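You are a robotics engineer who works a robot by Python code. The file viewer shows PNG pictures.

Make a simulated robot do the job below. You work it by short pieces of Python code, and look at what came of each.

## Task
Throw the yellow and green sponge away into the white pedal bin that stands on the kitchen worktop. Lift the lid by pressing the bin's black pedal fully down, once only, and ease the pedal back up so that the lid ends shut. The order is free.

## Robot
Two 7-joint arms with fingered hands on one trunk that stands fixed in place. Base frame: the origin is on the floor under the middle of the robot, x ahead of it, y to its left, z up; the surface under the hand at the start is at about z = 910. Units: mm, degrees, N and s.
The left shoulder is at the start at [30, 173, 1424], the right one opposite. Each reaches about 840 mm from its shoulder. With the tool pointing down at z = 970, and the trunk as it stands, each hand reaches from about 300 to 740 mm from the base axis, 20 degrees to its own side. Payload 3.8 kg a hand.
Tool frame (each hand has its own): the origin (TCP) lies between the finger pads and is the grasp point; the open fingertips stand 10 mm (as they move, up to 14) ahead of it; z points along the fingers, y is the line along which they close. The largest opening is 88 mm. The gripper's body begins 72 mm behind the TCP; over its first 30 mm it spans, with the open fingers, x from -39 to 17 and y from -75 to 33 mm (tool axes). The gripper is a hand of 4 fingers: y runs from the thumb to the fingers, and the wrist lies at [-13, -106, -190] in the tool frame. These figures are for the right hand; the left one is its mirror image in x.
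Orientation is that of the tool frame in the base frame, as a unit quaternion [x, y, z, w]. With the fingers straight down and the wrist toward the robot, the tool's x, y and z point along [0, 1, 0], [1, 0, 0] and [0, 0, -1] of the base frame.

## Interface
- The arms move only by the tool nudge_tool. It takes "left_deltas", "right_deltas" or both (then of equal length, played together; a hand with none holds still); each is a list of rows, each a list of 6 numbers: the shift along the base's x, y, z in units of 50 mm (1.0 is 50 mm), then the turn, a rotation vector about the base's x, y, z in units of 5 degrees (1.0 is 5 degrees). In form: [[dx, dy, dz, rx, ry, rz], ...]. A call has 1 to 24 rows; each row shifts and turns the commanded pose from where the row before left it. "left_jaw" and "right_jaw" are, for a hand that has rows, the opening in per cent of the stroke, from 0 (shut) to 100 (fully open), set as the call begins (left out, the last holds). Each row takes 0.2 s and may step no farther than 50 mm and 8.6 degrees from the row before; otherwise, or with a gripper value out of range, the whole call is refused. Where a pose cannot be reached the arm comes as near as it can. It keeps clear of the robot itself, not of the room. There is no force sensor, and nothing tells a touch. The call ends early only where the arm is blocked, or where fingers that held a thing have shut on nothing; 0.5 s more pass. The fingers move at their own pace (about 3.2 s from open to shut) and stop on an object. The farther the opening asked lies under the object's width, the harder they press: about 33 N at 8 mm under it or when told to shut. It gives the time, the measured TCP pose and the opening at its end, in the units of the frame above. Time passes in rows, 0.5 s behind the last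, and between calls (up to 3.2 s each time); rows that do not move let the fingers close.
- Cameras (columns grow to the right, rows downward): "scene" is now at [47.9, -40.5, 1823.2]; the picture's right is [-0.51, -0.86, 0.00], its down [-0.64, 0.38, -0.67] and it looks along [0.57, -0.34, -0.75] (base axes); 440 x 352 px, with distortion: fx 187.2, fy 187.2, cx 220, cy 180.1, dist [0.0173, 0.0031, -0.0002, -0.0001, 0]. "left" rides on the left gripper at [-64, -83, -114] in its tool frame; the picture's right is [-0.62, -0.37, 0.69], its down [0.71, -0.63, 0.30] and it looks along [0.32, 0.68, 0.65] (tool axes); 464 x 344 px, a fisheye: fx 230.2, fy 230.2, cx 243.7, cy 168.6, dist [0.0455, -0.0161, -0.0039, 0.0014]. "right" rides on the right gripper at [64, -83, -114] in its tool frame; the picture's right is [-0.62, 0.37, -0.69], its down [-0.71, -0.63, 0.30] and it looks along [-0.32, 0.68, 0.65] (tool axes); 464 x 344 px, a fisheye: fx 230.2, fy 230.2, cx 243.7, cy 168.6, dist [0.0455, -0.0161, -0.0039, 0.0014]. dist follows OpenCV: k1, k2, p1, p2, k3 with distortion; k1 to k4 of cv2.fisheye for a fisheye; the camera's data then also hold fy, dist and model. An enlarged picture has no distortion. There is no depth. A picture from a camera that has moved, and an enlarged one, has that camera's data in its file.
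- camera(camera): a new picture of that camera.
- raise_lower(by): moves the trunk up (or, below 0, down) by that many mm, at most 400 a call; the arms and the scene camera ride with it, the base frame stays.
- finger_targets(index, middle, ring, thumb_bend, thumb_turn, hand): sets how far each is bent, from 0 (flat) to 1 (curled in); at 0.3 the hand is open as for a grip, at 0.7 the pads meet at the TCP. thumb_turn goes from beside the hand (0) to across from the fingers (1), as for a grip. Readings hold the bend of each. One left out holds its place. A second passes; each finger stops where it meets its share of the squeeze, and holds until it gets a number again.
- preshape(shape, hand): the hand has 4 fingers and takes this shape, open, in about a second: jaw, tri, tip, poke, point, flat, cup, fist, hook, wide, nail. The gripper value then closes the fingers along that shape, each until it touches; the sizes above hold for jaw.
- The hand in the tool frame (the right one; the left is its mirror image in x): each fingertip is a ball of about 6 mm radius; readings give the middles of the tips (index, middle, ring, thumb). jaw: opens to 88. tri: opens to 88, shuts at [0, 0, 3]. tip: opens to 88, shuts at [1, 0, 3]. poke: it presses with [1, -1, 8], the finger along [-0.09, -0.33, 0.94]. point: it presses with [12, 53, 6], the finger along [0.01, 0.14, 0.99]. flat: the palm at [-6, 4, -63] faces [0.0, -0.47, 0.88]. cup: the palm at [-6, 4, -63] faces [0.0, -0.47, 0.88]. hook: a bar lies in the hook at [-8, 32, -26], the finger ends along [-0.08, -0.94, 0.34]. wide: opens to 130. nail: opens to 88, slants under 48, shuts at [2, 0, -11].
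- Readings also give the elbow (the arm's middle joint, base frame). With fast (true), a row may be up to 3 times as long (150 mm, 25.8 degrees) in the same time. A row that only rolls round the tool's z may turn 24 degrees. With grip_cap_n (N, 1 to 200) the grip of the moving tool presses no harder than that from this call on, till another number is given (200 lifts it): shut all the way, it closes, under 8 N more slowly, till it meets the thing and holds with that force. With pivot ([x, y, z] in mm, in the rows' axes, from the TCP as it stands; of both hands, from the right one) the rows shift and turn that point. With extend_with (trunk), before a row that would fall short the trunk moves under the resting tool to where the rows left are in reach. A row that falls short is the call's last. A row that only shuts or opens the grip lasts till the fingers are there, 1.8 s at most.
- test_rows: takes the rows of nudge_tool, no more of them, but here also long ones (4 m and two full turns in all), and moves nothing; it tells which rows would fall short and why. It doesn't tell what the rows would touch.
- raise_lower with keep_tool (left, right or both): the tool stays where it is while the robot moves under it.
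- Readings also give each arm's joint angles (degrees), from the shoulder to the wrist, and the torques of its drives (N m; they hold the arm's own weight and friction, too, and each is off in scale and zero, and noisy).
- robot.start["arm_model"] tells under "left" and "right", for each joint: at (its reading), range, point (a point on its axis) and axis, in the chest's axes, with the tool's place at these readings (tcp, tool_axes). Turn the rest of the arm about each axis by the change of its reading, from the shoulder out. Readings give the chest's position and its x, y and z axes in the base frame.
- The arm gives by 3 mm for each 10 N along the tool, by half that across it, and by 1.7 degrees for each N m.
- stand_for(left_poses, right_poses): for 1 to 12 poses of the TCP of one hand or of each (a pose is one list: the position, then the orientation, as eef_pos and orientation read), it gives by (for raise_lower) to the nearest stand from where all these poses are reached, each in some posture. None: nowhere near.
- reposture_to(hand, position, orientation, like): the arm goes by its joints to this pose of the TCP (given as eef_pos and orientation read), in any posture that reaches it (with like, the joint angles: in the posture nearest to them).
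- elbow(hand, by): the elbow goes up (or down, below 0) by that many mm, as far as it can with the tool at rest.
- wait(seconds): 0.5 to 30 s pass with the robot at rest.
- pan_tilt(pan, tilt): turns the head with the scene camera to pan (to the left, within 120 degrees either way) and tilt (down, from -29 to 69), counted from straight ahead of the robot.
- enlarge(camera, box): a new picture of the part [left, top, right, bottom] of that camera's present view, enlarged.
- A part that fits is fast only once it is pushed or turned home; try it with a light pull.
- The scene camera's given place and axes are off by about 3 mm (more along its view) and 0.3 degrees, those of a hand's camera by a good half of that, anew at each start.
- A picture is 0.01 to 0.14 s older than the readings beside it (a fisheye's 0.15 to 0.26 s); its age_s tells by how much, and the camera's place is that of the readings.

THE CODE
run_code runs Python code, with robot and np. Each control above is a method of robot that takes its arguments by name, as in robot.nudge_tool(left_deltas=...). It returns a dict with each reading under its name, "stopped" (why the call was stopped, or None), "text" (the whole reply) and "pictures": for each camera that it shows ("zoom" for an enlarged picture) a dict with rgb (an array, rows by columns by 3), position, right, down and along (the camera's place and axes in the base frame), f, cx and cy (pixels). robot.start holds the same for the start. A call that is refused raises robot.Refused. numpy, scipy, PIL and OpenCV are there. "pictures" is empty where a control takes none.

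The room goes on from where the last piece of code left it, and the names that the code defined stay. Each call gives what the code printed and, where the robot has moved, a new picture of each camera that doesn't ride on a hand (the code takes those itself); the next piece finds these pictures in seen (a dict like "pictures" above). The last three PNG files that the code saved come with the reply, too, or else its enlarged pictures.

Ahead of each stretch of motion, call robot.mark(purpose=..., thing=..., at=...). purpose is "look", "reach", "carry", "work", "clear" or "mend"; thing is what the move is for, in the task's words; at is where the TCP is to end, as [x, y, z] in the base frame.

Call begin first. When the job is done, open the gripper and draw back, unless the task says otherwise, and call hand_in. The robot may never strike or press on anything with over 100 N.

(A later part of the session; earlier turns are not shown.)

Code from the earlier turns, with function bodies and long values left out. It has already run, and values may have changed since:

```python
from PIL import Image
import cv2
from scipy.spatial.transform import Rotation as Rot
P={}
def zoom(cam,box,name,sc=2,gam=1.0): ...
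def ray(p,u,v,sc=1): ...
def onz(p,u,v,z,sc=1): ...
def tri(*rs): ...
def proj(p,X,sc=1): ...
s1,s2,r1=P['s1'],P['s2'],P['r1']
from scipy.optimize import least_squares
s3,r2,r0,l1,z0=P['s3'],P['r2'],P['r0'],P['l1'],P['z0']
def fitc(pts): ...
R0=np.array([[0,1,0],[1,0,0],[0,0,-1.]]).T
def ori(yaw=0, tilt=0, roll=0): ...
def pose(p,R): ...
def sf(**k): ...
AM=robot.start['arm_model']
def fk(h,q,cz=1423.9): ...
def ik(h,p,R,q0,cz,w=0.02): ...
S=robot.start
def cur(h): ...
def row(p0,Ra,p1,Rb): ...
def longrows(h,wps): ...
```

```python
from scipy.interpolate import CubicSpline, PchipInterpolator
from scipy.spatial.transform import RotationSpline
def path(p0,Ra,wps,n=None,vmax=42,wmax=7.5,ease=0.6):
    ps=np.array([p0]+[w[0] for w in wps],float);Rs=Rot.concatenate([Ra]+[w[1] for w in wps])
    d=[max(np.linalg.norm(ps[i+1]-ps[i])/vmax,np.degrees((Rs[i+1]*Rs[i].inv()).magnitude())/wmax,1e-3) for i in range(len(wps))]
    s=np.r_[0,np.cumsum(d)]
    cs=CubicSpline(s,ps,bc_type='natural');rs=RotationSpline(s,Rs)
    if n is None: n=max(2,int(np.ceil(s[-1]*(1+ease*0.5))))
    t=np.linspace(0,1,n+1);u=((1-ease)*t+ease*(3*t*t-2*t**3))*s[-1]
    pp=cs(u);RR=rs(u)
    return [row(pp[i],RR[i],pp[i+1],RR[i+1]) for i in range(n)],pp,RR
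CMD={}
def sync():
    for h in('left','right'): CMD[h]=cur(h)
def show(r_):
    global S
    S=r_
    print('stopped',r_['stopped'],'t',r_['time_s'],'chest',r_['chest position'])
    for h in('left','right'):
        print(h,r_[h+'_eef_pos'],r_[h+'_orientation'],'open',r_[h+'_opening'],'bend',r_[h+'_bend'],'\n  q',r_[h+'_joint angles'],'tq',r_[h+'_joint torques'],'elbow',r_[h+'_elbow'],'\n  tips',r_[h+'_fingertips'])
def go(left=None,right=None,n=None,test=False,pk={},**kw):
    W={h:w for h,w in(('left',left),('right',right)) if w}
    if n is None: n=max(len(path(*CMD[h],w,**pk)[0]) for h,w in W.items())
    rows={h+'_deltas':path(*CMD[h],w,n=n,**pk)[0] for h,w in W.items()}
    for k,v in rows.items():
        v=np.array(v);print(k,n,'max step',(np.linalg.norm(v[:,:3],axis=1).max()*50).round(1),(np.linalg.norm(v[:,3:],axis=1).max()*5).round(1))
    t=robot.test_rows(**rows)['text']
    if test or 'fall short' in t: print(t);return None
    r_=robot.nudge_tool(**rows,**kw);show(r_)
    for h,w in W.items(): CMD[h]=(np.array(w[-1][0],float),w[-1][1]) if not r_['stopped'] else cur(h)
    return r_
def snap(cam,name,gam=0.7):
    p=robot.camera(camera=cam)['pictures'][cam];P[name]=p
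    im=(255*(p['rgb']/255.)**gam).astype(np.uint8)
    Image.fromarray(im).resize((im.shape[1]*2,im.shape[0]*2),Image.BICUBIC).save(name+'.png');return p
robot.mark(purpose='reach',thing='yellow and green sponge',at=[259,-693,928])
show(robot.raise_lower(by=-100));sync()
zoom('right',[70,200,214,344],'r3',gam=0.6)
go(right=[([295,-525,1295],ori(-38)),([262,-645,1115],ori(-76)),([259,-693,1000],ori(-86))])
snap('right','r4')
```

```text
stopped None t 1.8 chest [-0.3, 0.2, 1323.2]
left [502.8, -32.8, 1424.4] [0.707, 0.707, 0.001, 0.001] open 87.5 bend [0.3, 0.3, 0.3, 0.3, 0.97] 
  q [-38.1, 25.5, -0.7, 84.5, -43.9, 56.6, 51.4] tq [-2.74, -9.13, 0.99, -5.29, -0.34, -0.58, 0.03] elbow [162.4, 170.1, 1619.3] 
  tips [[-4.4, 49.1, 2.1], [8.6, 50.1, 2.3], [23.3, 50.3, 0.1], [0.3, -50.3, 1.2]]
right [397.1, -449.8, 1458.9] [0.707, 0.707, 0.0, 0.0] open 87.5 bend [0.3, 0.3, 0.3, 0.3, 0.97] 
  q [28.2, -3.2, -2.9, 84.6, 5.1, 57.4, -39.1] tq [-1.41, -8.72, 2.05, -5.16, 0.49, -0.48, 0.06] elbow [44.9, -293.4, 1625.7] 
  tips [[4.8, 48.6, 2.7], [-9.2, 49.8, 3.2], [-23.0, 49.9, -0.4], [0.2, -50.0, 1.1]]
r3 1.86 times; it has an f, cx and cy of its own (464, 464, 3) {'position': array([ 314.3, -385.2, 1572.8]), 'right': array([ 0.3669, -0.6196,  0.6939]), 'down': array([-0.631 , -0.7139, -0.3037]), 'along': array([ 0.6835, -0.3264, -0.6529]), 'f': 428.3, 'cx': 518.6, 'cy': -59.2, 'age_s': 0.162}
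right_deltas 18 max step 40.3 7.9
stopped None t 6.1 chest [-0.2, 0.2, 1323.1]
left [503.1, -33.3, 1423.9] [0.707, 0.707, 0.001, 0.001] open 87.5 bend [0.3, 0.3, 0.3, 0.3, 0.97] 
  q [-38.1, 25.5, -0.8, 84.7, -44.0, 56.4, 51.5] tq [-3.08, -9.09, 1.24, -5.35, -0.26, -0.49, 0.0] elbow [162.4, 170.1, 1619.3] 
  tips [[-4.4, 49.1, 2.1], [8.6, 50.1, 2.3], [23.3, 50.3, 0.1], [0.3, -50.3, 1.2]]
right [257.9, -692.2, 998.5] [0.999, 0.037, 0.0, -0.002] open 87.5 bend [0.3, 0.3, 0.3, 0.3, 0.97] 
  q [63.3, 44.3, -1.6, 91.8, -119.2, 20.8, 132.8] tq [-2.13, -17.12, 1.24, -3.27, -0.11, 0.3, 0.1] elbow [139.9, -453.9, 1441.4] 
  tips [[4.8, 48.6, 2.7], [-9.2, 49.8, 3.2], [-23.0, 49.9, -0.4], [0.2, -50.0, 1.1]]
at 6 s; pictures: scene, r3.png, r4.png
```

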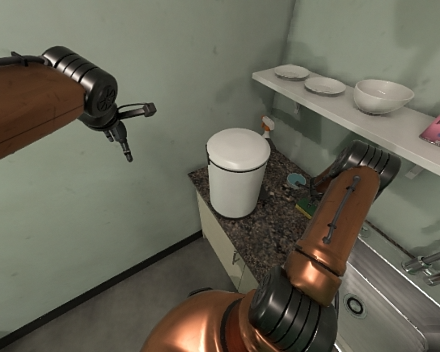

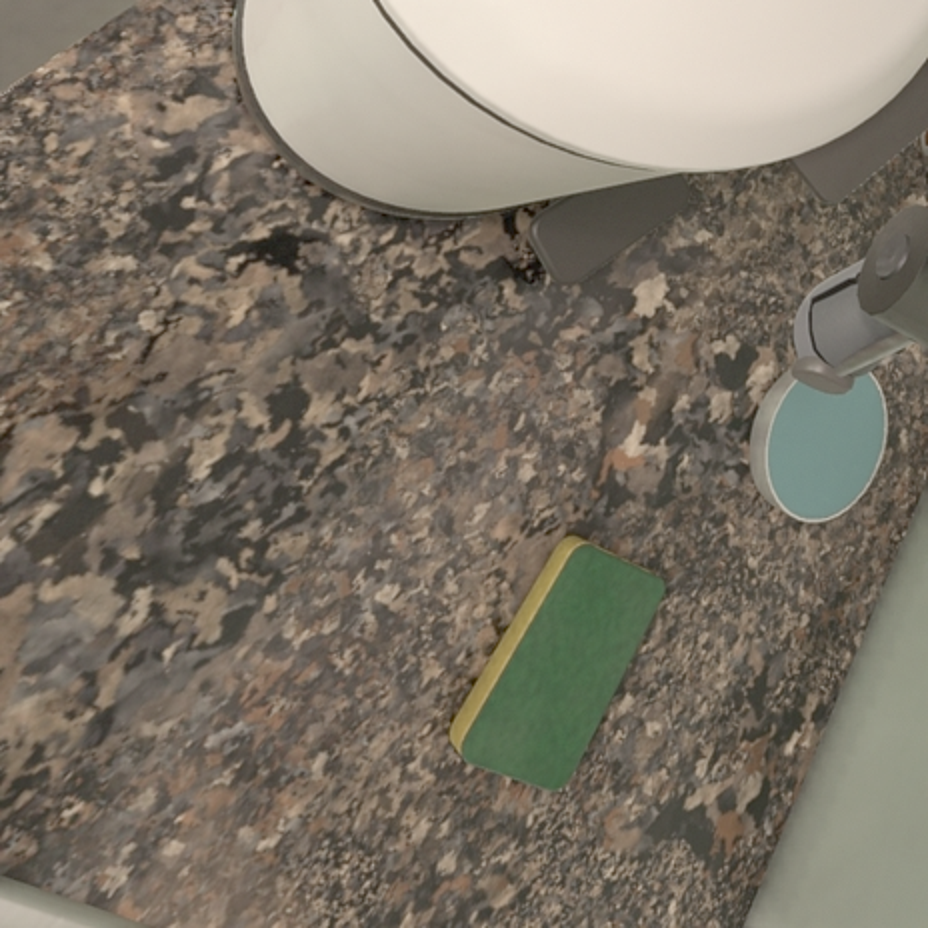

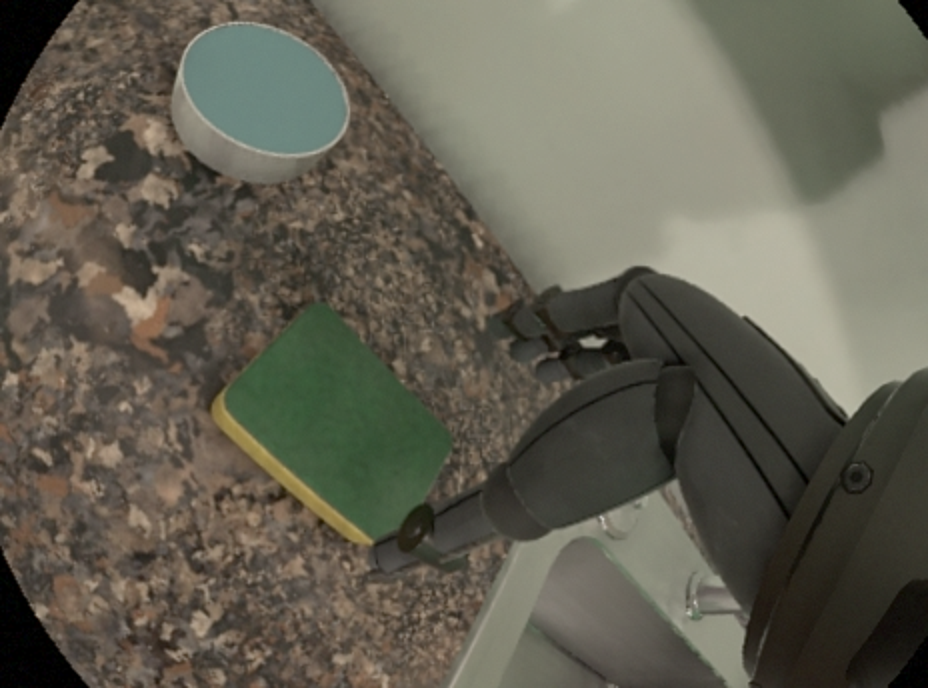

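```python
r4=P['r4'];r3=P['r3']
r5=zoom('right',[50,110,240,300],'r5',gam=0.6)
zoom('scene',[190,110,320,230],'s4',gam=0.7)
print('orange',tri(ray(r4,146,330,2),ray(r3,621,461,2)),tri(ray(r4,146,330,2),ray(s1,543,393,2)))
print('tin',tri(ray(r4,264,90,2),ray(r1,720,413,2)),tri(ray(r4,264,90,2),ray(s1,622,173,2)))
print('A',tri(ray(r4,219,399,2),ray(r3,578,539,2)),'B',tri(ray(r4,318,298,2),ray(r3,669,580,2)),'C',tri(ray(r4,458,441,2),ray(r3,560,795,2)))
```

```text
r5 1.62 times; it has an f, cx and cy of its own (464, 464, 3) {'position': array([ 316.6, -604.4, 1114.1]), 'right': array([-0.5907, -0.4155,  0.6917]), 'down': array([-0.7592,  0.5764, -0.3021]), 'along': array([-0.2731, -0.7036, -0.656 ]), 'f': 372.6, 'cx': 469.8, 'cy': 134.9, 'age_s': 0.153}
s4 2.93 times; it has an f, cx and cy of its own (351, 440, 3) {'position': array([  47.8,  -40.4, 1723.2]), 'right': array([-5.126e-01, -8.586e-01,  1.000e-04]), 'down': array([-0.6403,  0.3822, -0.6663]), 'along': array([ 0.5721, -0.3416, -0.7456]), 'f': 548.3, 'cx': 118.1, 'cy': 204.7, 'age_s': 0.035}
orange (array([ 354.9, -653.1,  938.9]), [1.5, 1.5]) (array([ 364.4, -664.3,  892.9]), [0.8, 0.8])
tin (array([ 429.5, -780.4,  935.8]), [4.0, 4.0]) (array([ 435.1, -779.5,  930.5]), [1.8, 1.8])
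A (array([ 316.1, -654.7,  946.5]), [0.5, 0.5]) B (array([ 321.1, -737.2,  914.5]), [0.5, 0.5]) C (array([ 224.1, -729.2,  938.8]), [0.8, 0.8])
at 6 s; pictures: r5.png, s4.png
```

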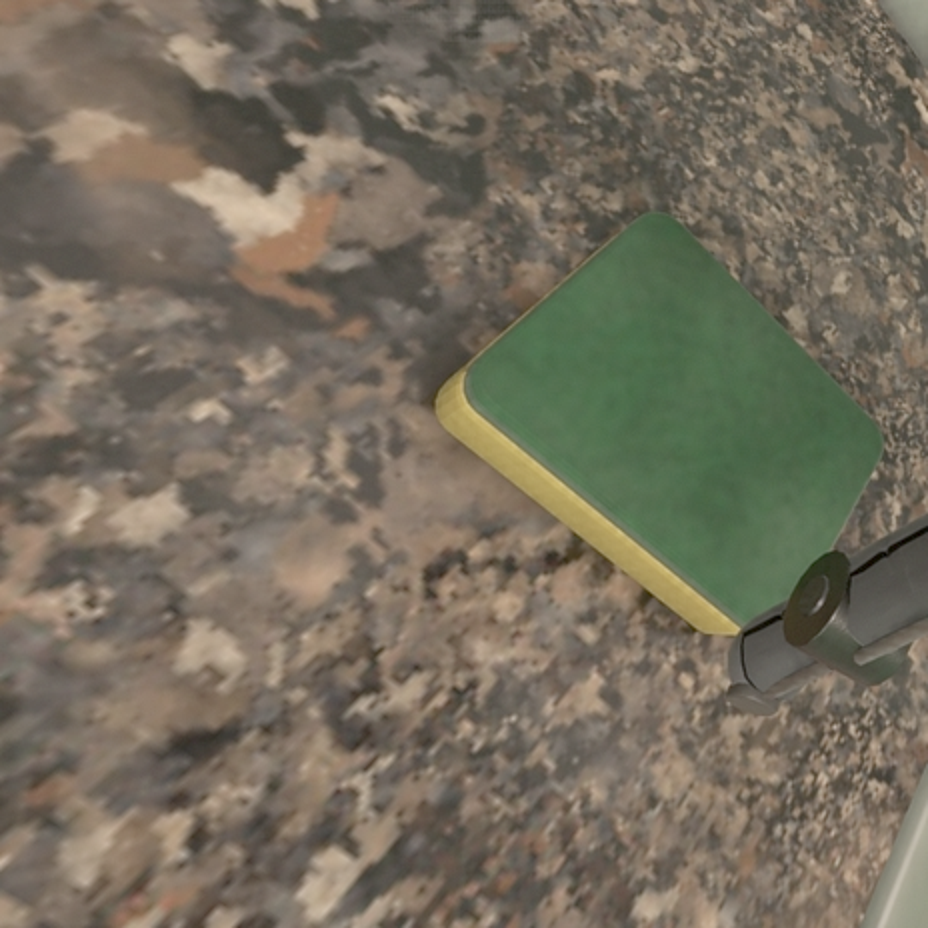

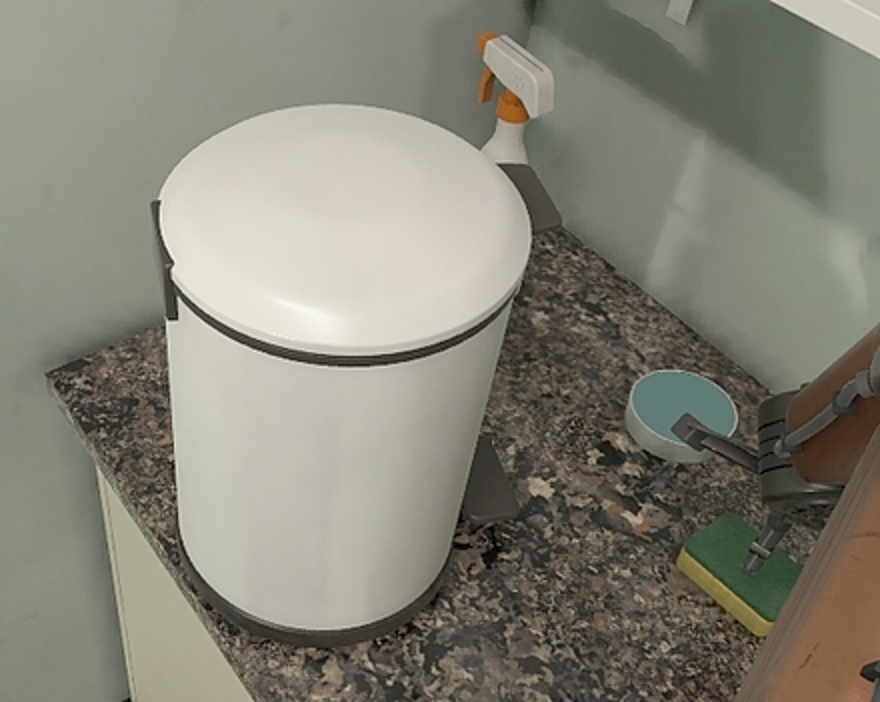

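```python
def ortho(p,z,x0=130,x1=600,y0=-900,y1=-280,res=1.0):
    xs=np.arange(x1,x0,-res);ys=np.arange(y1,y0,-res)
    X,Y=np.meshgrid(xs,ys,indexing='ij')
    pts=np.stack([X.ravel(),Y.ravel(),np.full(X.size,z)],1)
    uv=proj(p,pts).astype(np.float32)
    uv[(pts-p['position'])@p['along']<1]=-10
    uv=uv.reshape(*X.shape,2)
    return cv2.remap(p['rgb'],uv[...,0],uv[...,1],cv2.INTER_CUBIC),xs,ys
def matches(a,b,z=910,h=16,s=16,thr=0.8):
    A,xs,ys=ortho(P[a],z);B,_,_=ortho(P[b],z)
    ga=cv2.GaussianBlur(A.mean(2).astype(np.float32),(0,0),1.2);gb=cv2.GaussianBlur(B.mean(2).astype(np.float32),(0,0),1.2)
    def bad(I):
        I=I.astype(float);return (I.sum(2)==0).any() or (I[...,1]>I[...,0]+8).mean()>0.02 or (I.mean(2)>140).mean()>0.04
    out=[]
    for i in range(h+s,len(xs)-h-s,16):
        for j in range(h+s,len(ys)-h-s,16):
            if bad(A[i-h:i+h+1,j-h:j+h+1]) or bad(B[i-h:i+h+1,j-h:j+h+1]): continue
            c=cv2.matchTemplate(gb[i-h-s:i+h+s+1,j-h-s:j+h+s+1],ga[i-h:i+h+1,j-h:j+h+1],cv2.TM_CCOEFF_NORMED)
            k,l_=np.unravel_index(c.argmax(),c.shape)
            if c.max()<thr or min(k,l_)==0 or max(k,l_)==2*s: continue
            dk=0.5*(c[k-1,l_]-c[k+1,l_])/(c[k-1,l_]-2*c[k,l_]+c[k+1,l_]);dl=0.5*(c[k,l_-1]-c[k,l_+1])/(c[k,l_-1]-2*c[k,l_]+c[k,l_+1])
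            out.append((a,np.array([xs[i],ys[j],z]),b,np.array([xs[i]-(k+dk-s),ys[j]-(l_+dl-s),z])))
    print(a,b,len(out),np.median([m[3]-m[1] for m in out],0) if out else '')
    return out
M=[]
for a,b in [('r4','r3'),('r5','r3'),('r4','r1'),('r4','s1'),('r5','s1'),('r1','s1'),('r3','s1'),('r3','s2'),('r3','s4'),('r1','r3')]: M+=matches(a,b)
def corr(p,e):
    Rc=np.array([p['right'],p['down'],p['along']]).T
    Rn=Rc@Rot.from_rotvec(np.radians(e[3:])).as_matrix()
    q=dict(p);q['position']=np.array(p['position'])+Rc@e[:3];q['right'],q['down'],q['along']=Rn.T
    return q,Rn@Rc.T
def solve(M):
    names=sorted({m[0] for m in M}|{m[2] for m in M})
    def f(x):
        C={n:corr(P[n],(x[:6] if n[0]=='r' else x[6:12])+x[13+6*i:19+6*i]) for i,n in enumerate(names)}
        def hit(n,X):
            q,dR=C[n];d=dR@(X-P[n]['position']);return q['position']+d*(x[12]-q['position'][2])/d[2]
        res=np.array([(hit(a,Xa)-hit(b,Xb))[:2] for a,Xa,b,Xb in M]).ravel()/0.7
        res=np.sign(res)*np.sqrt(2*np.log1p(res**2/2))
        return np.r_[res,x[:3]/1.8,x[3:6]/0.18,x[6:9]/3.5,x[9:12]/0.3,(x[13:].reshape(-1,6)/[.5,.5,.5,.1,.1,.1]).ravel()]
    x0=np.zeros(13+6*len(names));x0[12]=910
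    s=least_squares(f,x0);print(s.x[:13].round(2),np.median(np.abs(s.fun)),'sd z',np.sqrt(np.linalg.inv(s.jac.T@s.jac)[12,12]))
    return s.x,names
X,names=solve(M)
def C(n):
    e=(X[:6] if n[0]=='r' else X[6:12] if n[0]=='s' else np.zeros(6)).copy()
    if n in names: i=names.index(n);e+=X[13+6*i:19+6*i]
    return corr(P[n],e)[0]
def sponge_rect(n,z):
    I,xs,ys=ortho(C(n),z,190,350,-770,-620,0.5);I=I.astype(float)
    m=((I[...,1]>I[...,0]*1.25)&(I[...,1]>I[...,2]*1.2)).astype(np.uint8)
    m=cv2.morphologyEx(m,cv2.MORPH_OPEN,np.ones((5,5)))
    c=max(cv2.findContours(m,cv2.RETR_EXTERNAL,cv2.CHAIN_APPROX_NONE)[0],key=cv2.contourArea)
    (u,v),(w,h),a=cv2.minAreaRect(c);return np.round([350-v*.5,-620-u*.5,w*.5,h*.5,a],1)
for zz in (930,935,940,945):
    print(zz,[(n,sponge_rect(n,zz).tolist()) for n in('r5','r3','s1')])
```

```text
r4 r3 171 [-1.95029045 -3.00743714  0.        ]
r5 r3 79 [-1.22676848 -2.73411641  0.        ]
r4 r1 183 [-2.69853231 -3.96889859  0.        ]
r4 s1 135 [0.9985095  7.48231113 0.        ]
r5 s1 53 [1.96433794 7.13736887 0.        ]
r1 s1 274 [ 2.9334306  10.82083537  0.        ]
r3 s1 267 [1.982158   9.74350616 0.        ]
r3 s2 200 [2.01748337 9.99618697 0.        ]
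r3 s4 226 [1.95604229 9.75180741 0.        ]
r1 r3 376 [0.91138085 1.082291   0.        ]
[-1.8300e+00 -1.9600e+00  2.9000e-01  1.5000e-01  5.0000e-02 -3.0000e-02
  6.3000e-01 -5.1400e+00  2.1000e-01  4.0000e-02  2.2000e-01  1.8000e-01
  9.1124e+02] 0.08085053767629757 sd z 1.7198005764149493
930 [('r5', [271.3, -697.3, 100.9, 69.1, 86.1]), ('r3', [273.6, -697.1, 95.4, 66.4, 86.4]), ('s1', [277.4, -698.8, 96.0, 67.9, 86.4])]
935 [('r5', [272.8, -694.8, 97.8, 67.2, 86.2]), ('r3', [274.0, -694.8, 94.6, 66.0, 86.2]), ('s1', [276.4, -695.0, 96.0, 67.5, 86.3])]
940 [('r5', [273.9, -692.2, 95.2, 65.4, 86.5]), ('r3', [274.3, -692.2, 93.9, 65.3, 86.3]), ('s1', [274.9, -691.5, 95.0, 67.3, 86.4])]
945 [('r5', [275.1, -689.7, 92.6, 63.4, 86.4]), ('r3', [274.6, -689.8, 93.2, 65.0, 86.5]), ('s1', [273.7, -687.8, 94.5, 66.9, 86.3])]
at 6 s; pictures: none, as the robot has not moved
```

```python
robot.mark(purpose='reach',thing='yellow and green sponge',at=[260,-693,930])
r_=go(right=[([260.5,-693.5,931],ori(-86.4))],n=4)
if r_ and not r_['stopped']:
    snap('right','r6')
    show(robot.nudge_tool(right_deltas=[[0]*6],right_jaw=0,grip_cap_n=12))
    snap('right','r7')
```

```text
right_deltas 4 max step 21.1 0.1
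stopped None t 7.5 chest [-0.1, 0.0, 1323.1]
left [503.2, -33.4, 1423.9] [0.707, 0.707, 0.001, 0.001] open 87.5 bend [0.3, 0.3, 0.3, 0.3, 0.97] 
  q [-38.1, 25.5, -0.8, 84.7, -44.0, 56.4, 51.5] tq [-2.79, -9.05, 1.25, -5.33, -0.3, -0.47, 0.0] elbow [162.4, 170.1, 1619.3] 
  tips [[-4.4, 49.1, 2.1], [8.6, 50.1, 2.3], [23.3, 50.3, 0.1], [0.3, -50.3, 1.2]]
right [261.5, -692.4, 930.5] [0.999, 0.032, 0.0, -0.001] open 87.5 bend [0.3, 0.3, 0.3, 0.3, 0.97] 
  q [66.6, 55.2, 2.0, 84.3, -126.2, 24.0, 138.1] tq [-1.99, -17.84, 1.41, -2.91, -0.14, 0.3, 0.16] elbow [143.0, -472.5, 1381.6] 
  tips [[4.8, 48.6, 2.7], [-9.2, 49.8, 3.2], [-23.0, 49.9, -0.4], [0.2, -50.0, 1.1]]
stopped None t 12.2 chest [-0.2, 0.2, 1323.1]
left [503.1, -33.3, 1423.9] [0.707, 0.707, 0.001, 0.001] open 87.5 bend [0.3, 0.3, 0.3, 0.3, 0.97] 
  q [-38.1, 25.5, -0.8, 84.7, -44.0, 56.4, 51.5] tq [-2.82, -9.17, 1.15, -5.46, -0.27, -0.5, -0.04] elbow [162.4, 170.1, 1619.3] 
  tips [[-4.4, 49.1, 2.1], [8.6, 50.1, 2.3], [23.3, 50.3, 0.1], [0.3, -50.3, 1.2]]
right [259.7, -691.1, 931.5] [0.999, 0.033, 0.001, -0.002] open 17.8 bend [0.71, 0.72, 0.71, 0.5, 0.98] 
  q [66.5, 55.0, 1.9, 84.4, -126.0, 23.8, 138.0] tq [-1.98, -16.87, 1.18, -3.08, 0.04, 0.21, 0.07] elbow [145.0, -473.1, 1383.4] 
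  tips [[7.4, 0.5, 3.0], [-7.7, 1.6, 3.7], [-23.9, 0.8, 1.4], [1.4, -36.5, 3.0]]
at 12 s; pictures: scene, r6.png, r7.png
```

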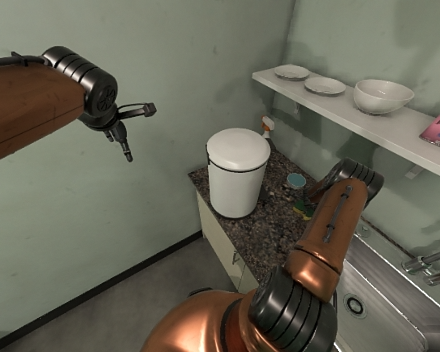

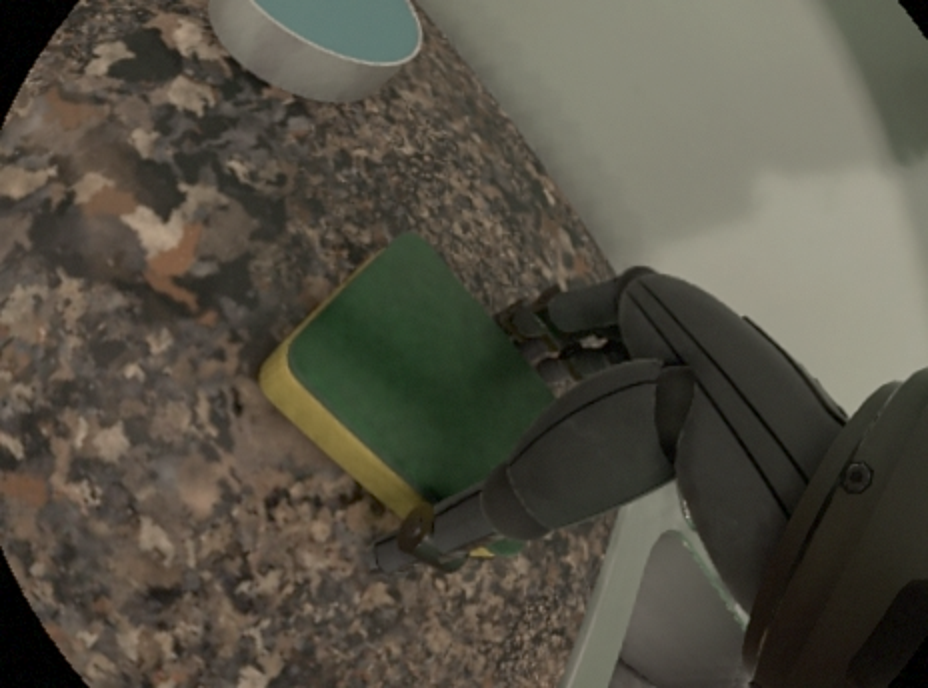

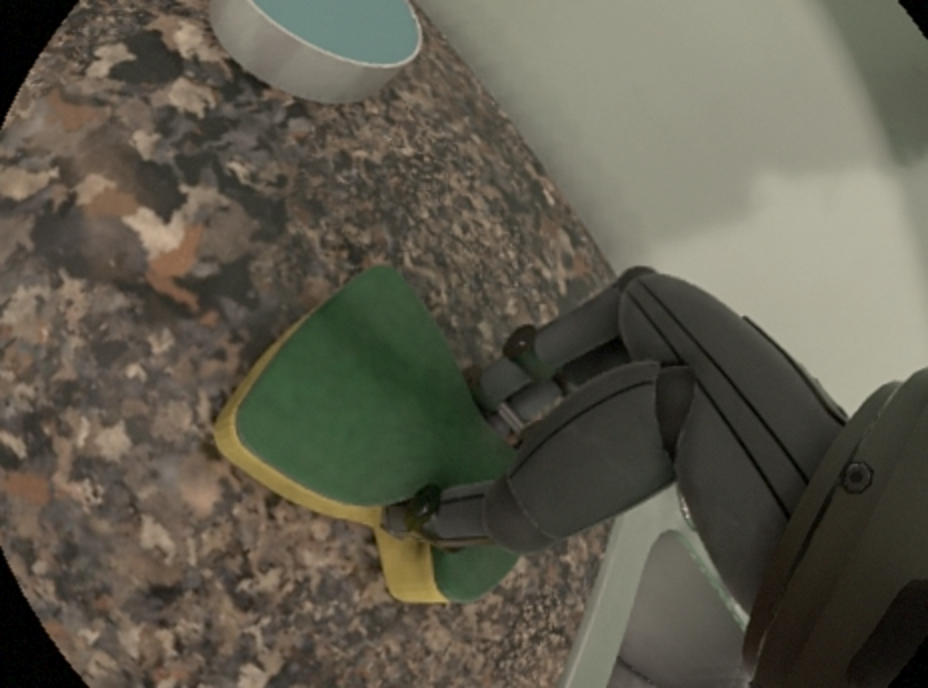

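```python
pr,Rr=cur('right')
for uv in [(382,258),(228,430),(305,330)]:
    print(Rr.inv().apply(onz(C('r7'),*uv,941,2)-pr).round(1))
# left tool in right tool frame
Rrel=Rot.from_matrix(np.array([[0,1,0],[0,0,-1],[-1,0,0.]]).T)
def leftfor(pr,Rr,off,tw=0): return np.array(pr)+Rr.apply(off),Rr*Rot.from_euler('z',tw,degrees=True)*Rrel
for ph,a in [([300,-365,1270],(20,0,45)),([300,-365,1270],(30,0,40)),([310,-365,1270],(20,0,35))]:
    Rh=ori(*a)
    pl,Rl=leftfor(ph,Rh,[42,-24,4],-4);pl0,_=leftfor(ph,Rh,[125,-29,4],-4)
    print(a,pl.round(),pl0.round())
    go(right=[([262,-680,1010],ori(-84)),([265,-540,1160],ori(-35,0,15)),(ph,Rh)],left=[([430,-170,1400],ori(-35,22)),(pl0,Rl)],test=True)
    for h,p,R in [('right',ph,Rh),('left',pl,Rl),('left',pl0,Rl)]:
        q,e=ik(h,np.array(p),R,np.array(AM[h]['at']),1323);pts=fk(h,q,1323)[2]
        print('   ',h,q.round(),round(e,1),'elbow',pts[3].round(),'wrist',pts[5].round(),'cam',(p+R.apply([64 if h=='right' else -64,-83,-114])).round())
```

```text
[60.2 17.2 -9.4]
[ 58.8 -51.5  -9.2]
[ 61.2 -19.2  -9.3]
(20, 0, 45) [ 266. -343. 1297.] [ 242. -289. 1356.]
left_deltas 23 max step 23.8 4.5
right_deltas 23 max step 27.5 8.8
every row is in reach
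left fingertips at the last pose, as now bent (base frame): [[250.0, -325.0, 1388.0], [263.0, -321.0, 1389.0], [275.0, -314.0, 1392.0], [230.0, -256.0, 1319.0]]
right fingertips at the last pose, as now bent (base frame): [[297.0, -358.0, 1273.0], [302.0, -368.0, 1261.0], [307.0, -379.0, 1251.0], [265.0, -374.0, 1268.0]]
    right [ 50.  13.  -6. 106.  38.  79. -79.] 0.0 elbow [  97. -358. 1582.] wrist [ 250. -536. 1395.] cam [ 234. -427. 1396.]
    left [-74.  46. -13. 123.  -5. -52.   0.] 0.0 elbow [ 109.   15. 1595.] wrist [ 194. -146. 1357.] cam [ 152. -239. 1315.]
    left [-75.  29. -13. 133.  -4. -45.  -3.] 0.0 elbow [  87.   96. 1633.] wrist [ 169.  -93. 1415.] cam [ 128. -186. 1374.]
(30, 0, 40) [ 262. -347. 1294.] [ 226. -294. 1347.]
left_deltas 24 max step 23.9 4.3
right_deltas 24 max step 27.5 8.9
left hand would fall short: row 23, 24 (row 23: the arm would meet the other arm; short by 17.0 mm and 2.0 degrees; the last pose is in reach with the trunk moved by -50.0 mm; with extend_with the robot looks for a place from which the rows are in reach)
left fingertips at the last pose, as now bent (base frame): [[238.0, -326.0, 1383.0], [251.0, -320.0, 1384.0], [261.0, -310.0, 1387.0], [210.0, -268.0, 1309.0]]
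right fingertips at the last pose, as now bent (base frame): [[296.0, -359.0, 1272.0], [302.0, -368.0, 1261.0], [310.0, -379.0, 1252.0], [266.0, -380.0, 1268.0]]
    right [ 49.  14.  -4. 103.  32.  80. -82.] 0.0 elbow [ 103. -357. 1581.] wrist [ 274. -532. 1407.] cam [ 240. -428. 1398.]
    left [-88.  52. -22. 123.  14. -59.   2.] 0.0 elbow [  52.  -23. 1580.] wrist [ 154. -162. 1335.] cam [ 131. -264. 1301.]
    left [ -33.   45.   46.  135. -157.   71.  132.] 0.0 elbow [ 223.  101. 1574.] wrist [ 118. -110. 1388.] cam [  95. -212. 1354.]
(20, 0, 35) [ 275. -339. 1291.] [ 247. -277. 1338.]
left_deltas 22 max step 23.1 5.0
right_deltas 22 max step 28.1 9.0
every row is in reach
left fingertips at the last pose, as now bent (base frame): [[253.0, -307.0, 1377.0], [266.0, -303.0, 1378.0], [278.0, -295.0, 1380.0], [237.0, -251.0, 1297.0]]
right fingertips at the last pose, as now bent (base frame): [[307.0, -357.0, 1272.0], [312.0, -369.0, 1262.0], [318.0, -382.0, 1254.0], [274.0, -374.0, 1267.0]]
    right [ 46.   8.  -7. 110.  37.  70. -81.] 0.0 elbow [  85. -339. 1597.] wrist [ 251. -513. 1418.] cam [ 236. -406. 1400.]
    left [-66.  51.  -7. 124.  -6. -69.  -4.] 0.0 elbow [ 147.    3. 1574.] wrist [ 200. -135. 1313.] cam [ 161. -234. 1285.]
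    left [-65.  35.  -6. 139.  -6. -68.  -6.] 0.0 elbow [ 125.   74. 1617.] wrist [ 172.  -73. 1361.] cam [ 133. -172. 1333.]
at 12 s; pictures: scene
```

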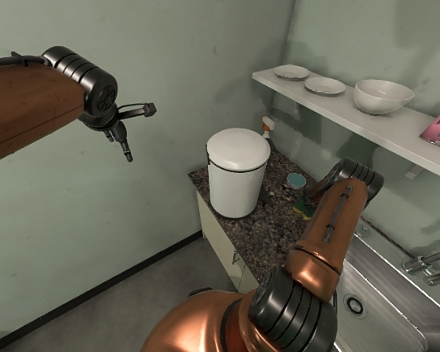

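```python
zoom('scene',[230,50,430,210],'s5',gam=0.8)
print('ped near-out corner',tri(ray(C('s1'),333,368,2),ray(C('r3'),562,288,2),ray(C('r1'),424,249,2),ray(C('s4'),520,511,2)))
for zz in (935,945,955):
  print(zz,'outer edge',[onz(C('s1'),*a,zz,2).round()[:2] for a in [(330,358),(285,240)]],[onz(C('r3'),*a,zz,2).round()[:2] for a in [(575,281),(690,207)]],'side',[onz(C('s1'),*a,zz,2).round()[:2] for a in [(250,379),(322,370)]],[onz(C('r3'),*a,zz,2).round()[:2] for a in [(534,235),(556,277)]])
print('lip',tri(ray(C('s2'),655,226,2),ray(C('r1'),667,166,2),ray(C('r3'),834,206,2),ray(C('s4'),563,222,2)),tri(ray(C('s2'),620,152,2),ray(C('r1'),797,68,2),ray(C('s4'),530,163,2)))
print('hinge',tri(ray(C('s2'),222,277,2),ray(C('r2'),372,163,2),ray(C('s4'),165,265,2)),tri(ray(C('s2'),207,199,2),ray(C('r2'),528,141,2),ray(C('s4'),151,203,2)))
ph=np.array([320,-350,1290.]);Rh=ori(10,0,45)
pl0,Rl=leftfor(ph,Rh,[115,-22,4],-2)
print(pl0,pl0+Rl.apply([-64,-83,-114]))
WR=[([262,-680,1010],ori(-82)),([268,-530,1165],ori(-38,0,17)),(ph,Rh)];WL=[([420,-165,1405],ori(-40,22)),(pl0,Rl)]
go(right=WR,left=WL,test=True)
```

```text
s5 2.21 times; it has an f, cx and cy of its own (351, 440, 3) {'position': array([  47.8,  -40.4, 1723.2]), 'right': array([-0.5126, -0.8586,  0.    ]), 'down': array([-0.6403,  0.3822, -0.6663]), 'along': array([ 0.5721, -0.3416, -0.7456]), 'f': 413.4, 'cx': -17.2, 'cy': 284.5, 'age_s': 0.034}
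ped near-out corner (array([ 410.9, -548.8,  957.7]), [1.0, 0.8, 0.8, 0.4])
935 outer edge [array([ 425., -565.]), array([ 496., -593.])] [array([ 422., -559.]), array([ 497., -592.])] side [array([ 436., -521.]), array([ 421., -556.])] [array([ 429., -520.]), array([ 418., -548.])]
945 outer edge [array([ 421., -559.]), array([ 491., -587.])] [array([ 420., -557.]), array([ 494., -589.])] side [array([ 432., -516.]), array([ 417., -551.])] [array([ 427., -518.]), array([ 416., -545.])]
955 outer edge [array([ 416., -553.]), array([ 486., -581.])] [array([ 419., -554.]), array([ 491., -586.])] side [array([ 427., -511.]), array([ 413., -545.])] [array([ 426., -516.]), array([ 415., -543.])]
lip (array([ 434.6, -529.8, 1264.4]), [1.7, 0.2, 0.9, 1.3]) (array([ 495.4, -552.1, 1267.4]), [0.6, 0.9, 0.8])
hinge (array([ 527.5, -278.5, 1270.4]), [0.9, 0.8, 1.0]) (array([ 591.9, -302.8, 1268.2]), [0.2, 0.3, 0.0])
[ 283.72248076 -270.95291531 1368.48885271] [ 192.90866431 -147.17047623 1388.78068646]
left_deltas 21 max step 20.7 5.5
right_deltas 21 max step 32.9 8.6
every row is in reach
left fingertips at the last pose, as now bent (base frame): [[285.0, -308.0, 1401.0], [299.0, -306.0, 1402.0], [312.0, -302.0, 1404.0], [278.0, -237.0, 1332.0]]
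right fingertips at the last pose, as now bent (base frame): [[318.0, -343.0, 1293.0], [321.0, -353.0, 1281.0], [324.0, -365.0, 1271.0], [283.0, -353.0, 1288.0]]
at 12 s; pictures: scene, s5.png
```

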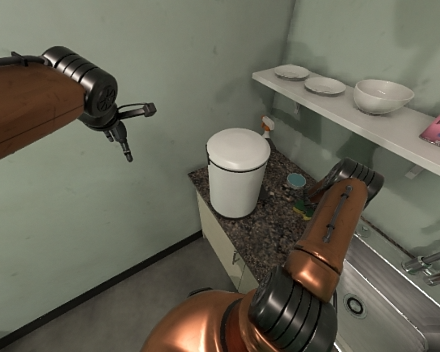

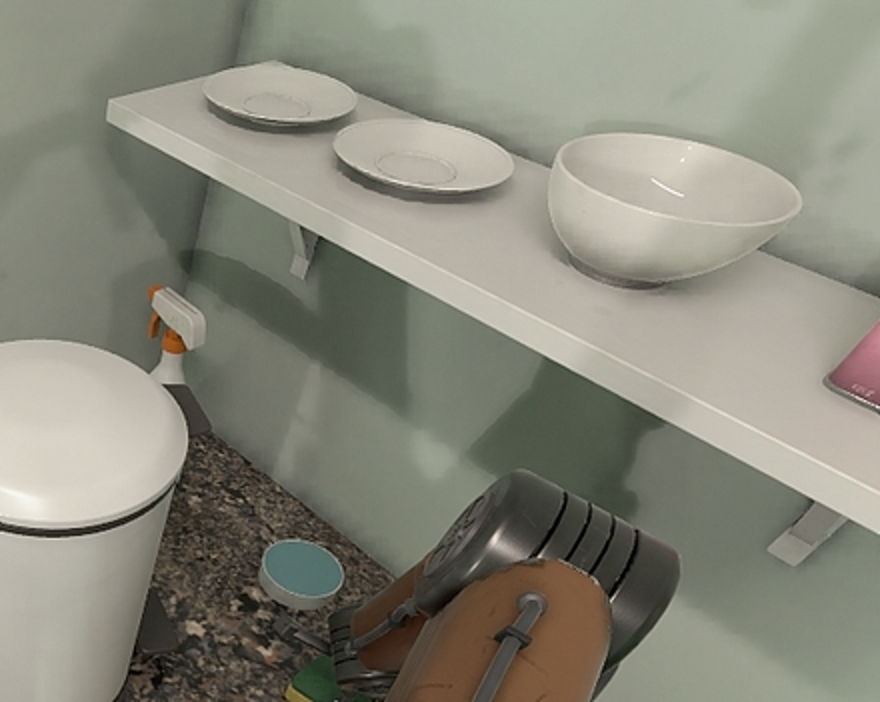

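```python
sh=tri(ray(C('s3'),130,178,2),ray(C('s5'),108,98,2));print('shelf corner',sh)
ph=np.array([315,-350,1300.]);Rh=ori(10,0,45)
pl0,Rl=leftfor(ph,Rh,[118,-22,4],-2)
WR=[([262,-680,1010],ori(-82)),([266,-530,1165],ori(-38,0,17)),(ph,Rh)];WL=[([420,-165,1410],ori(-40,22)),(pl0,Rl)]
_,pp,RR=path(*CMD['right'],WR,n=24)
w=pp+RR.apply([-13,-106,-190])
dmin=np.hypot(w[:,1]-sh[0][1],w[:,2]-sh[0][2]+15).min();print('wrist to shelf edge',dmin)
k=pp+RR.apply([-10,45,-50]);print('knuckle to bin axis',np.hypot(k[:,0]-515,k[:,1]+408).min())
if dmin>100:
    robot.mark(purpose='carry',thing='yellow and green sponge',at=[float(x) for x in ph])
    go(right=WR,left=WL,n=24)
    snap('right','r8');snap('left','l8');zoom('scene',[150,110,330,254],'s8',gam=0.8)
```

```text
shelf corner (array([ 769.8, -647.8, 1416.5]), [0.1, 0.1])
wrist to shelf edge 130.0913332629225
knuckle to bin axis 150.25079542324877
left_deltas 24 max step 18.3 4.8
right_deltas 24 max step 28.9 7.5
stopped None t 17.6 chest [1.0, 0.2, 1322.2]
left [277.3, -269.4, 1381.2] [0.92, 0.087, 0.05, 0.379] open 87.5 bend [0.3, 0.3, 0.3, 0.3, 0.97] 
  q [4.9, 52.4, 71.2, 126.9, -162.8, 27.3, 107.2] tq [-2.59, -8.77, 5.14, -3.08, -0.36, 0.09, -0.04] elbow [295.8, 225.0, 1500.2] 
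  tips [[-4.4, 49.1, 2.1], [8.6, 50.1, 2.3], [23.3, 50.3, 0.1], [0.3, -50.3, 1.2]]
right [314.8, -351.0, 1299.4] [0.595, 0.706, 0.246, -0.295] open 7.2 bend [0.72, 0.72, 0.71, 0.55, 0.99] 
  q [102.5, 9.0, 53.4, 111.9, -143.3, -67.6, 114.7] tq [-1.53, -8.74, 2.57, -4.24, 0.64, -0.52, 0.14] elbow [44.2, -356.1, 1592.1] 
  tips [[7.7, -1.4, 0.9], [-9.2, -1.1, 3.9], [-23.9, 0.8, 1.4], [2.3, -33.5, 1.9]]
s8 2.44 times; it has an f, cx and cy of its own (351, 440, 3) {'position': array([  47.9,  -40.7, 1722.3]), 'right': array([-5.126e-01, -8.586e-01, -1.000e-04]), 'down': array([-0.6403,  0.3823, -0.6662]), 'along': array([ 0.5721, -0.3414, -0.7458]), 'f': 457.2, 'cx': 171.7, 'cy': 170.6, 'age_s': 0.035}
at 18 s; pictures: scene, r8.png, l8.png, s8.png
```

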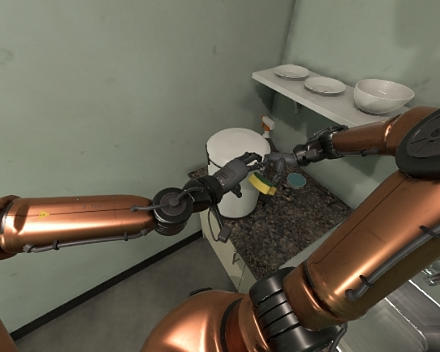

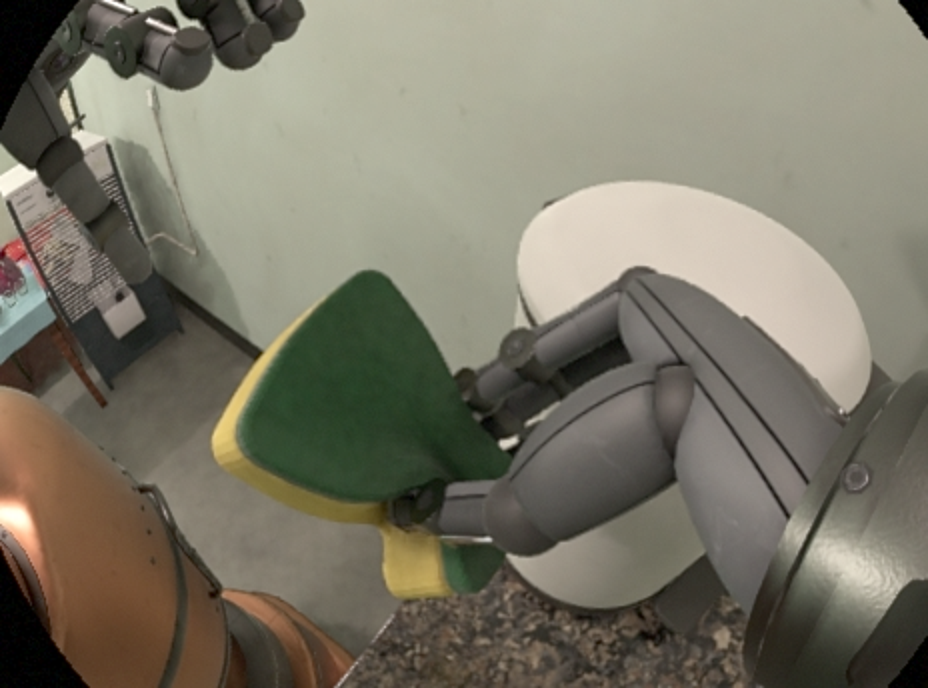

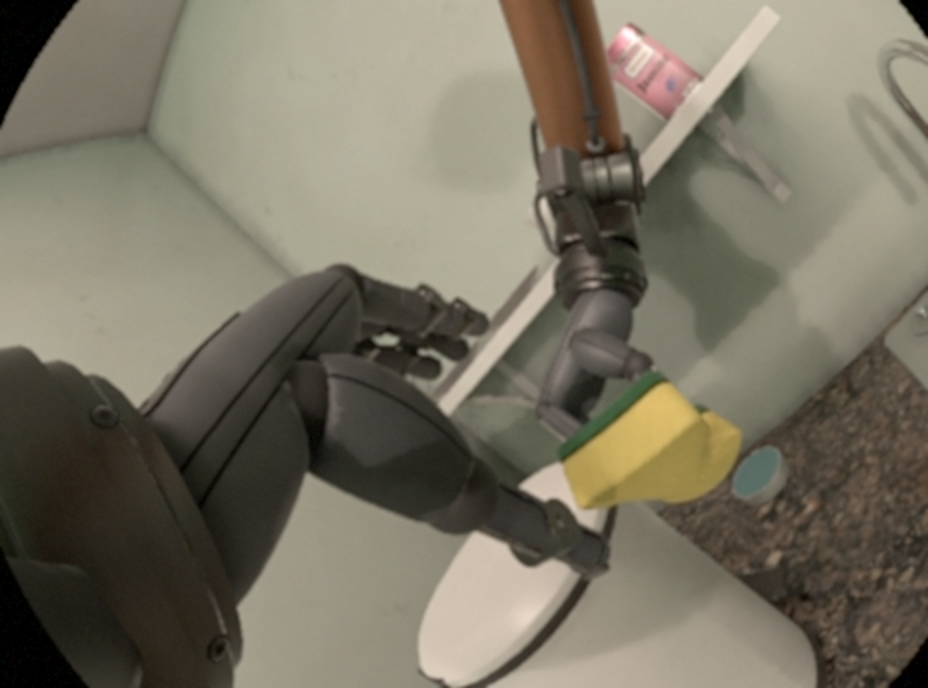

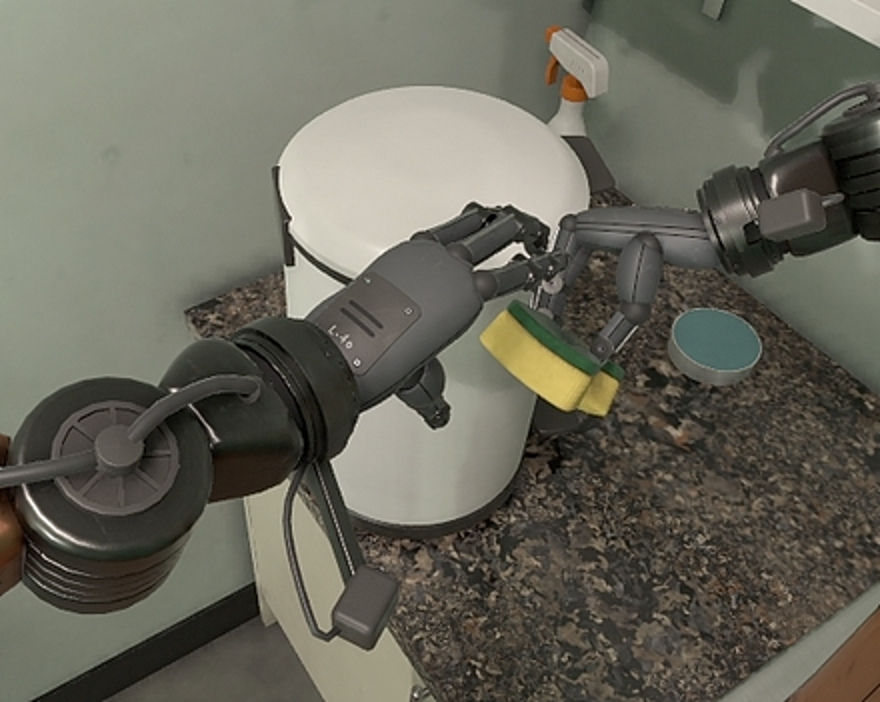

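```python
pr,Rr=cur('right')
def T(x): return Rr.inv().apply(x[0]-pr).round(1),x[1]
print('green finger side',T(tri(ray(C('r8'),370,270,2),ray(P['l8'],560,447,2))))
print('green thumb side',T(tri(ray(C('r8'),243,442,2),ray(P['l8'],652,374,2),ray(C('s8'),515,301,2))))
print('yellow thumb side',T(tri(ray(C('r8'),212,442,2),ray(P['l8'],697,410,2),ray(C('s8'),481,339,2))))
pl,Rl=leftfor(ph,Rh,[33,-26,4],-2)
for pd,a in [([480,-420,1320],(-35,40)),([480,-420,1320],(-30,30)),([490,-425,1310],(-25,30))]:
  print(robot.test_rows(left_deltas=longrows('left',[(pl,Rl),([390,-400,1380],ori(-50,42)),(pd,ori(*a))]),right_deltas=longrows('right',[(ph,Rh),([330,-500,1200],ori(10,5,30)),([450,-545,925],ori(10,15,15))]))['text'])
  q,e=ik('left',np.array(pd),ori(*a),np.array(S['left_joint angles']),1323);pts=fk('left',q,1323)[2];print(q.round(),e,pts[3].round(),pts[5].round())
```

```text
green finger side (array([ 58.8,   1.8, -13.1]), [1.4, 1.4])
green thumb side (array([ 62.8, -37.1,  -7.9]), [19.7, 18.6, 38.0])
yellow thumb side (array([ 67.2, -38.2,  19.3]), [18.4, 23.0, 40.6])
every row is in reach
left fingertips at the last pose, as now bent (base frame): [[510.0, -446.0, 1349.0], [519.0, -435.0, 1349.0], [525.0, -423.0, 1351.0], [450.0, -398.0, 1287.0]]
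right fingertips at the last pose, as now bent (base frame): [[448.0, -535.0, 924.0], [452.0, -551.0, 918.0], [456.0, -566.0, 917.0], [418.0, -545.0, 914.0]]
[ -31.   81.   56.   68. -145.   55.   89.] 0.019925703412126138 [ 291.    4. 1418.] [ 321. -293. 1397.]
every row is in reach
left fingertips at the last pose, as now bent (base frame): [[516.0, -446.0, 1342.0], [524.0, -434.0, 1342.0], [530.0, -421.0, 1344.0], [444.0, -398.0, 1294.0]]
right fingertips at the last pose, as now bent (base frame): [[448.0, -535.0, 924.0], [452.0, -551.0, 918.0], [456.0, -566.0, 917.0], [418.0, -545.0, 914.0]]
[ -36.   84.   63.   56. -132.   60.   74.] 0.03377739282201618 [ 275.  -21. 1413.] [ 325. -316. 1431.]
every row is in reach
left fingertips at the last pose, as now bent (base frame): [[528.0, -448.0, 1332.0], [535.0, -435.0, 1332.0], [540.0, -422.0, 1334.0], [452.0, -407.0, 1284.0]]
right fingertips at the last pose, as now bent (base frame): [[448.0, -535.0, 924.0], [452.0, -551.0, 918.0], [456.0, -566.0, 917.0], [418.0, -545.0, 914.0]]
[ -39.   88.   65.   48. -135.   63.   74.] 0.04196215803832919 [ 261.  -43. 1397.] [ 326. -335. 1421.]
at 18 s; pictures: scene
```

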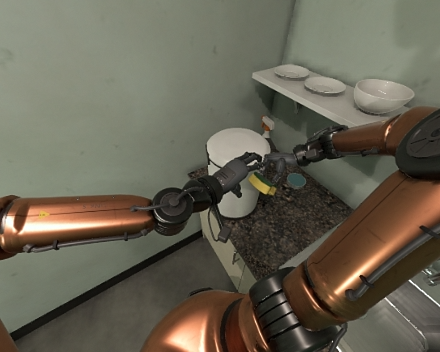

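```python
print('green thumb side',T(tri(ray(C('r8'),243,442,2),ray(P['l8'],652,374,2))))
print('yellow thumb side',T(tri(ray(C('r8'),212,442,2),ray(P['l8'],697,410,2))))
print('green finger side',T(tri(ray(C('r8'),362,272,2),ray(P['l8'],560,447,2),ray(C('s8'),515,301,2))))
print('yellow finger side',T(tri(ray(P['l8'],582,507,2),ray(C('s8'),481,339,2))))
def overlay(n,pts,name,gam=0.7):
    p=C(n);im=(255*(p['rgb']/255.)**gam).astype(np.uint8);im=cv2.resize(im,None,fx=2,fy=2,interpolation=cv2.INTER_CUBIC)
    for u,v in proj(p,pts,2): cv2.circle(im,(int(round(u)),int(round(v))),3,(255,0,0),-1)
    Image.fromarray(im).save(name+'.png')
pl,Rl=leftfor(ph,Rh,[36,-26,4],-2)
pts=pl+Rl.apply([[-5,15,5],[9,15,5],[23,15,2],[0,-15,5]])
overlay('r8',pts,'o1');overlay('l8',pts,'o2')
```

```text
green thumb side (array([ 53.5, -54.4,  -7.6]), [0.3, 0.3])
yellow thumb side (array([ 56.2, -56.5,  19.2]), [2.9, 2.9])
green finger side (array([ 60.4,   2.2, -11.8]), [0.5, 2.3, 2.5])
yellow finger side (array([56. ,  9.4, 17.3]), [1.3, 1.3])
at 18 s; pictures: o1.png, o2.png
```

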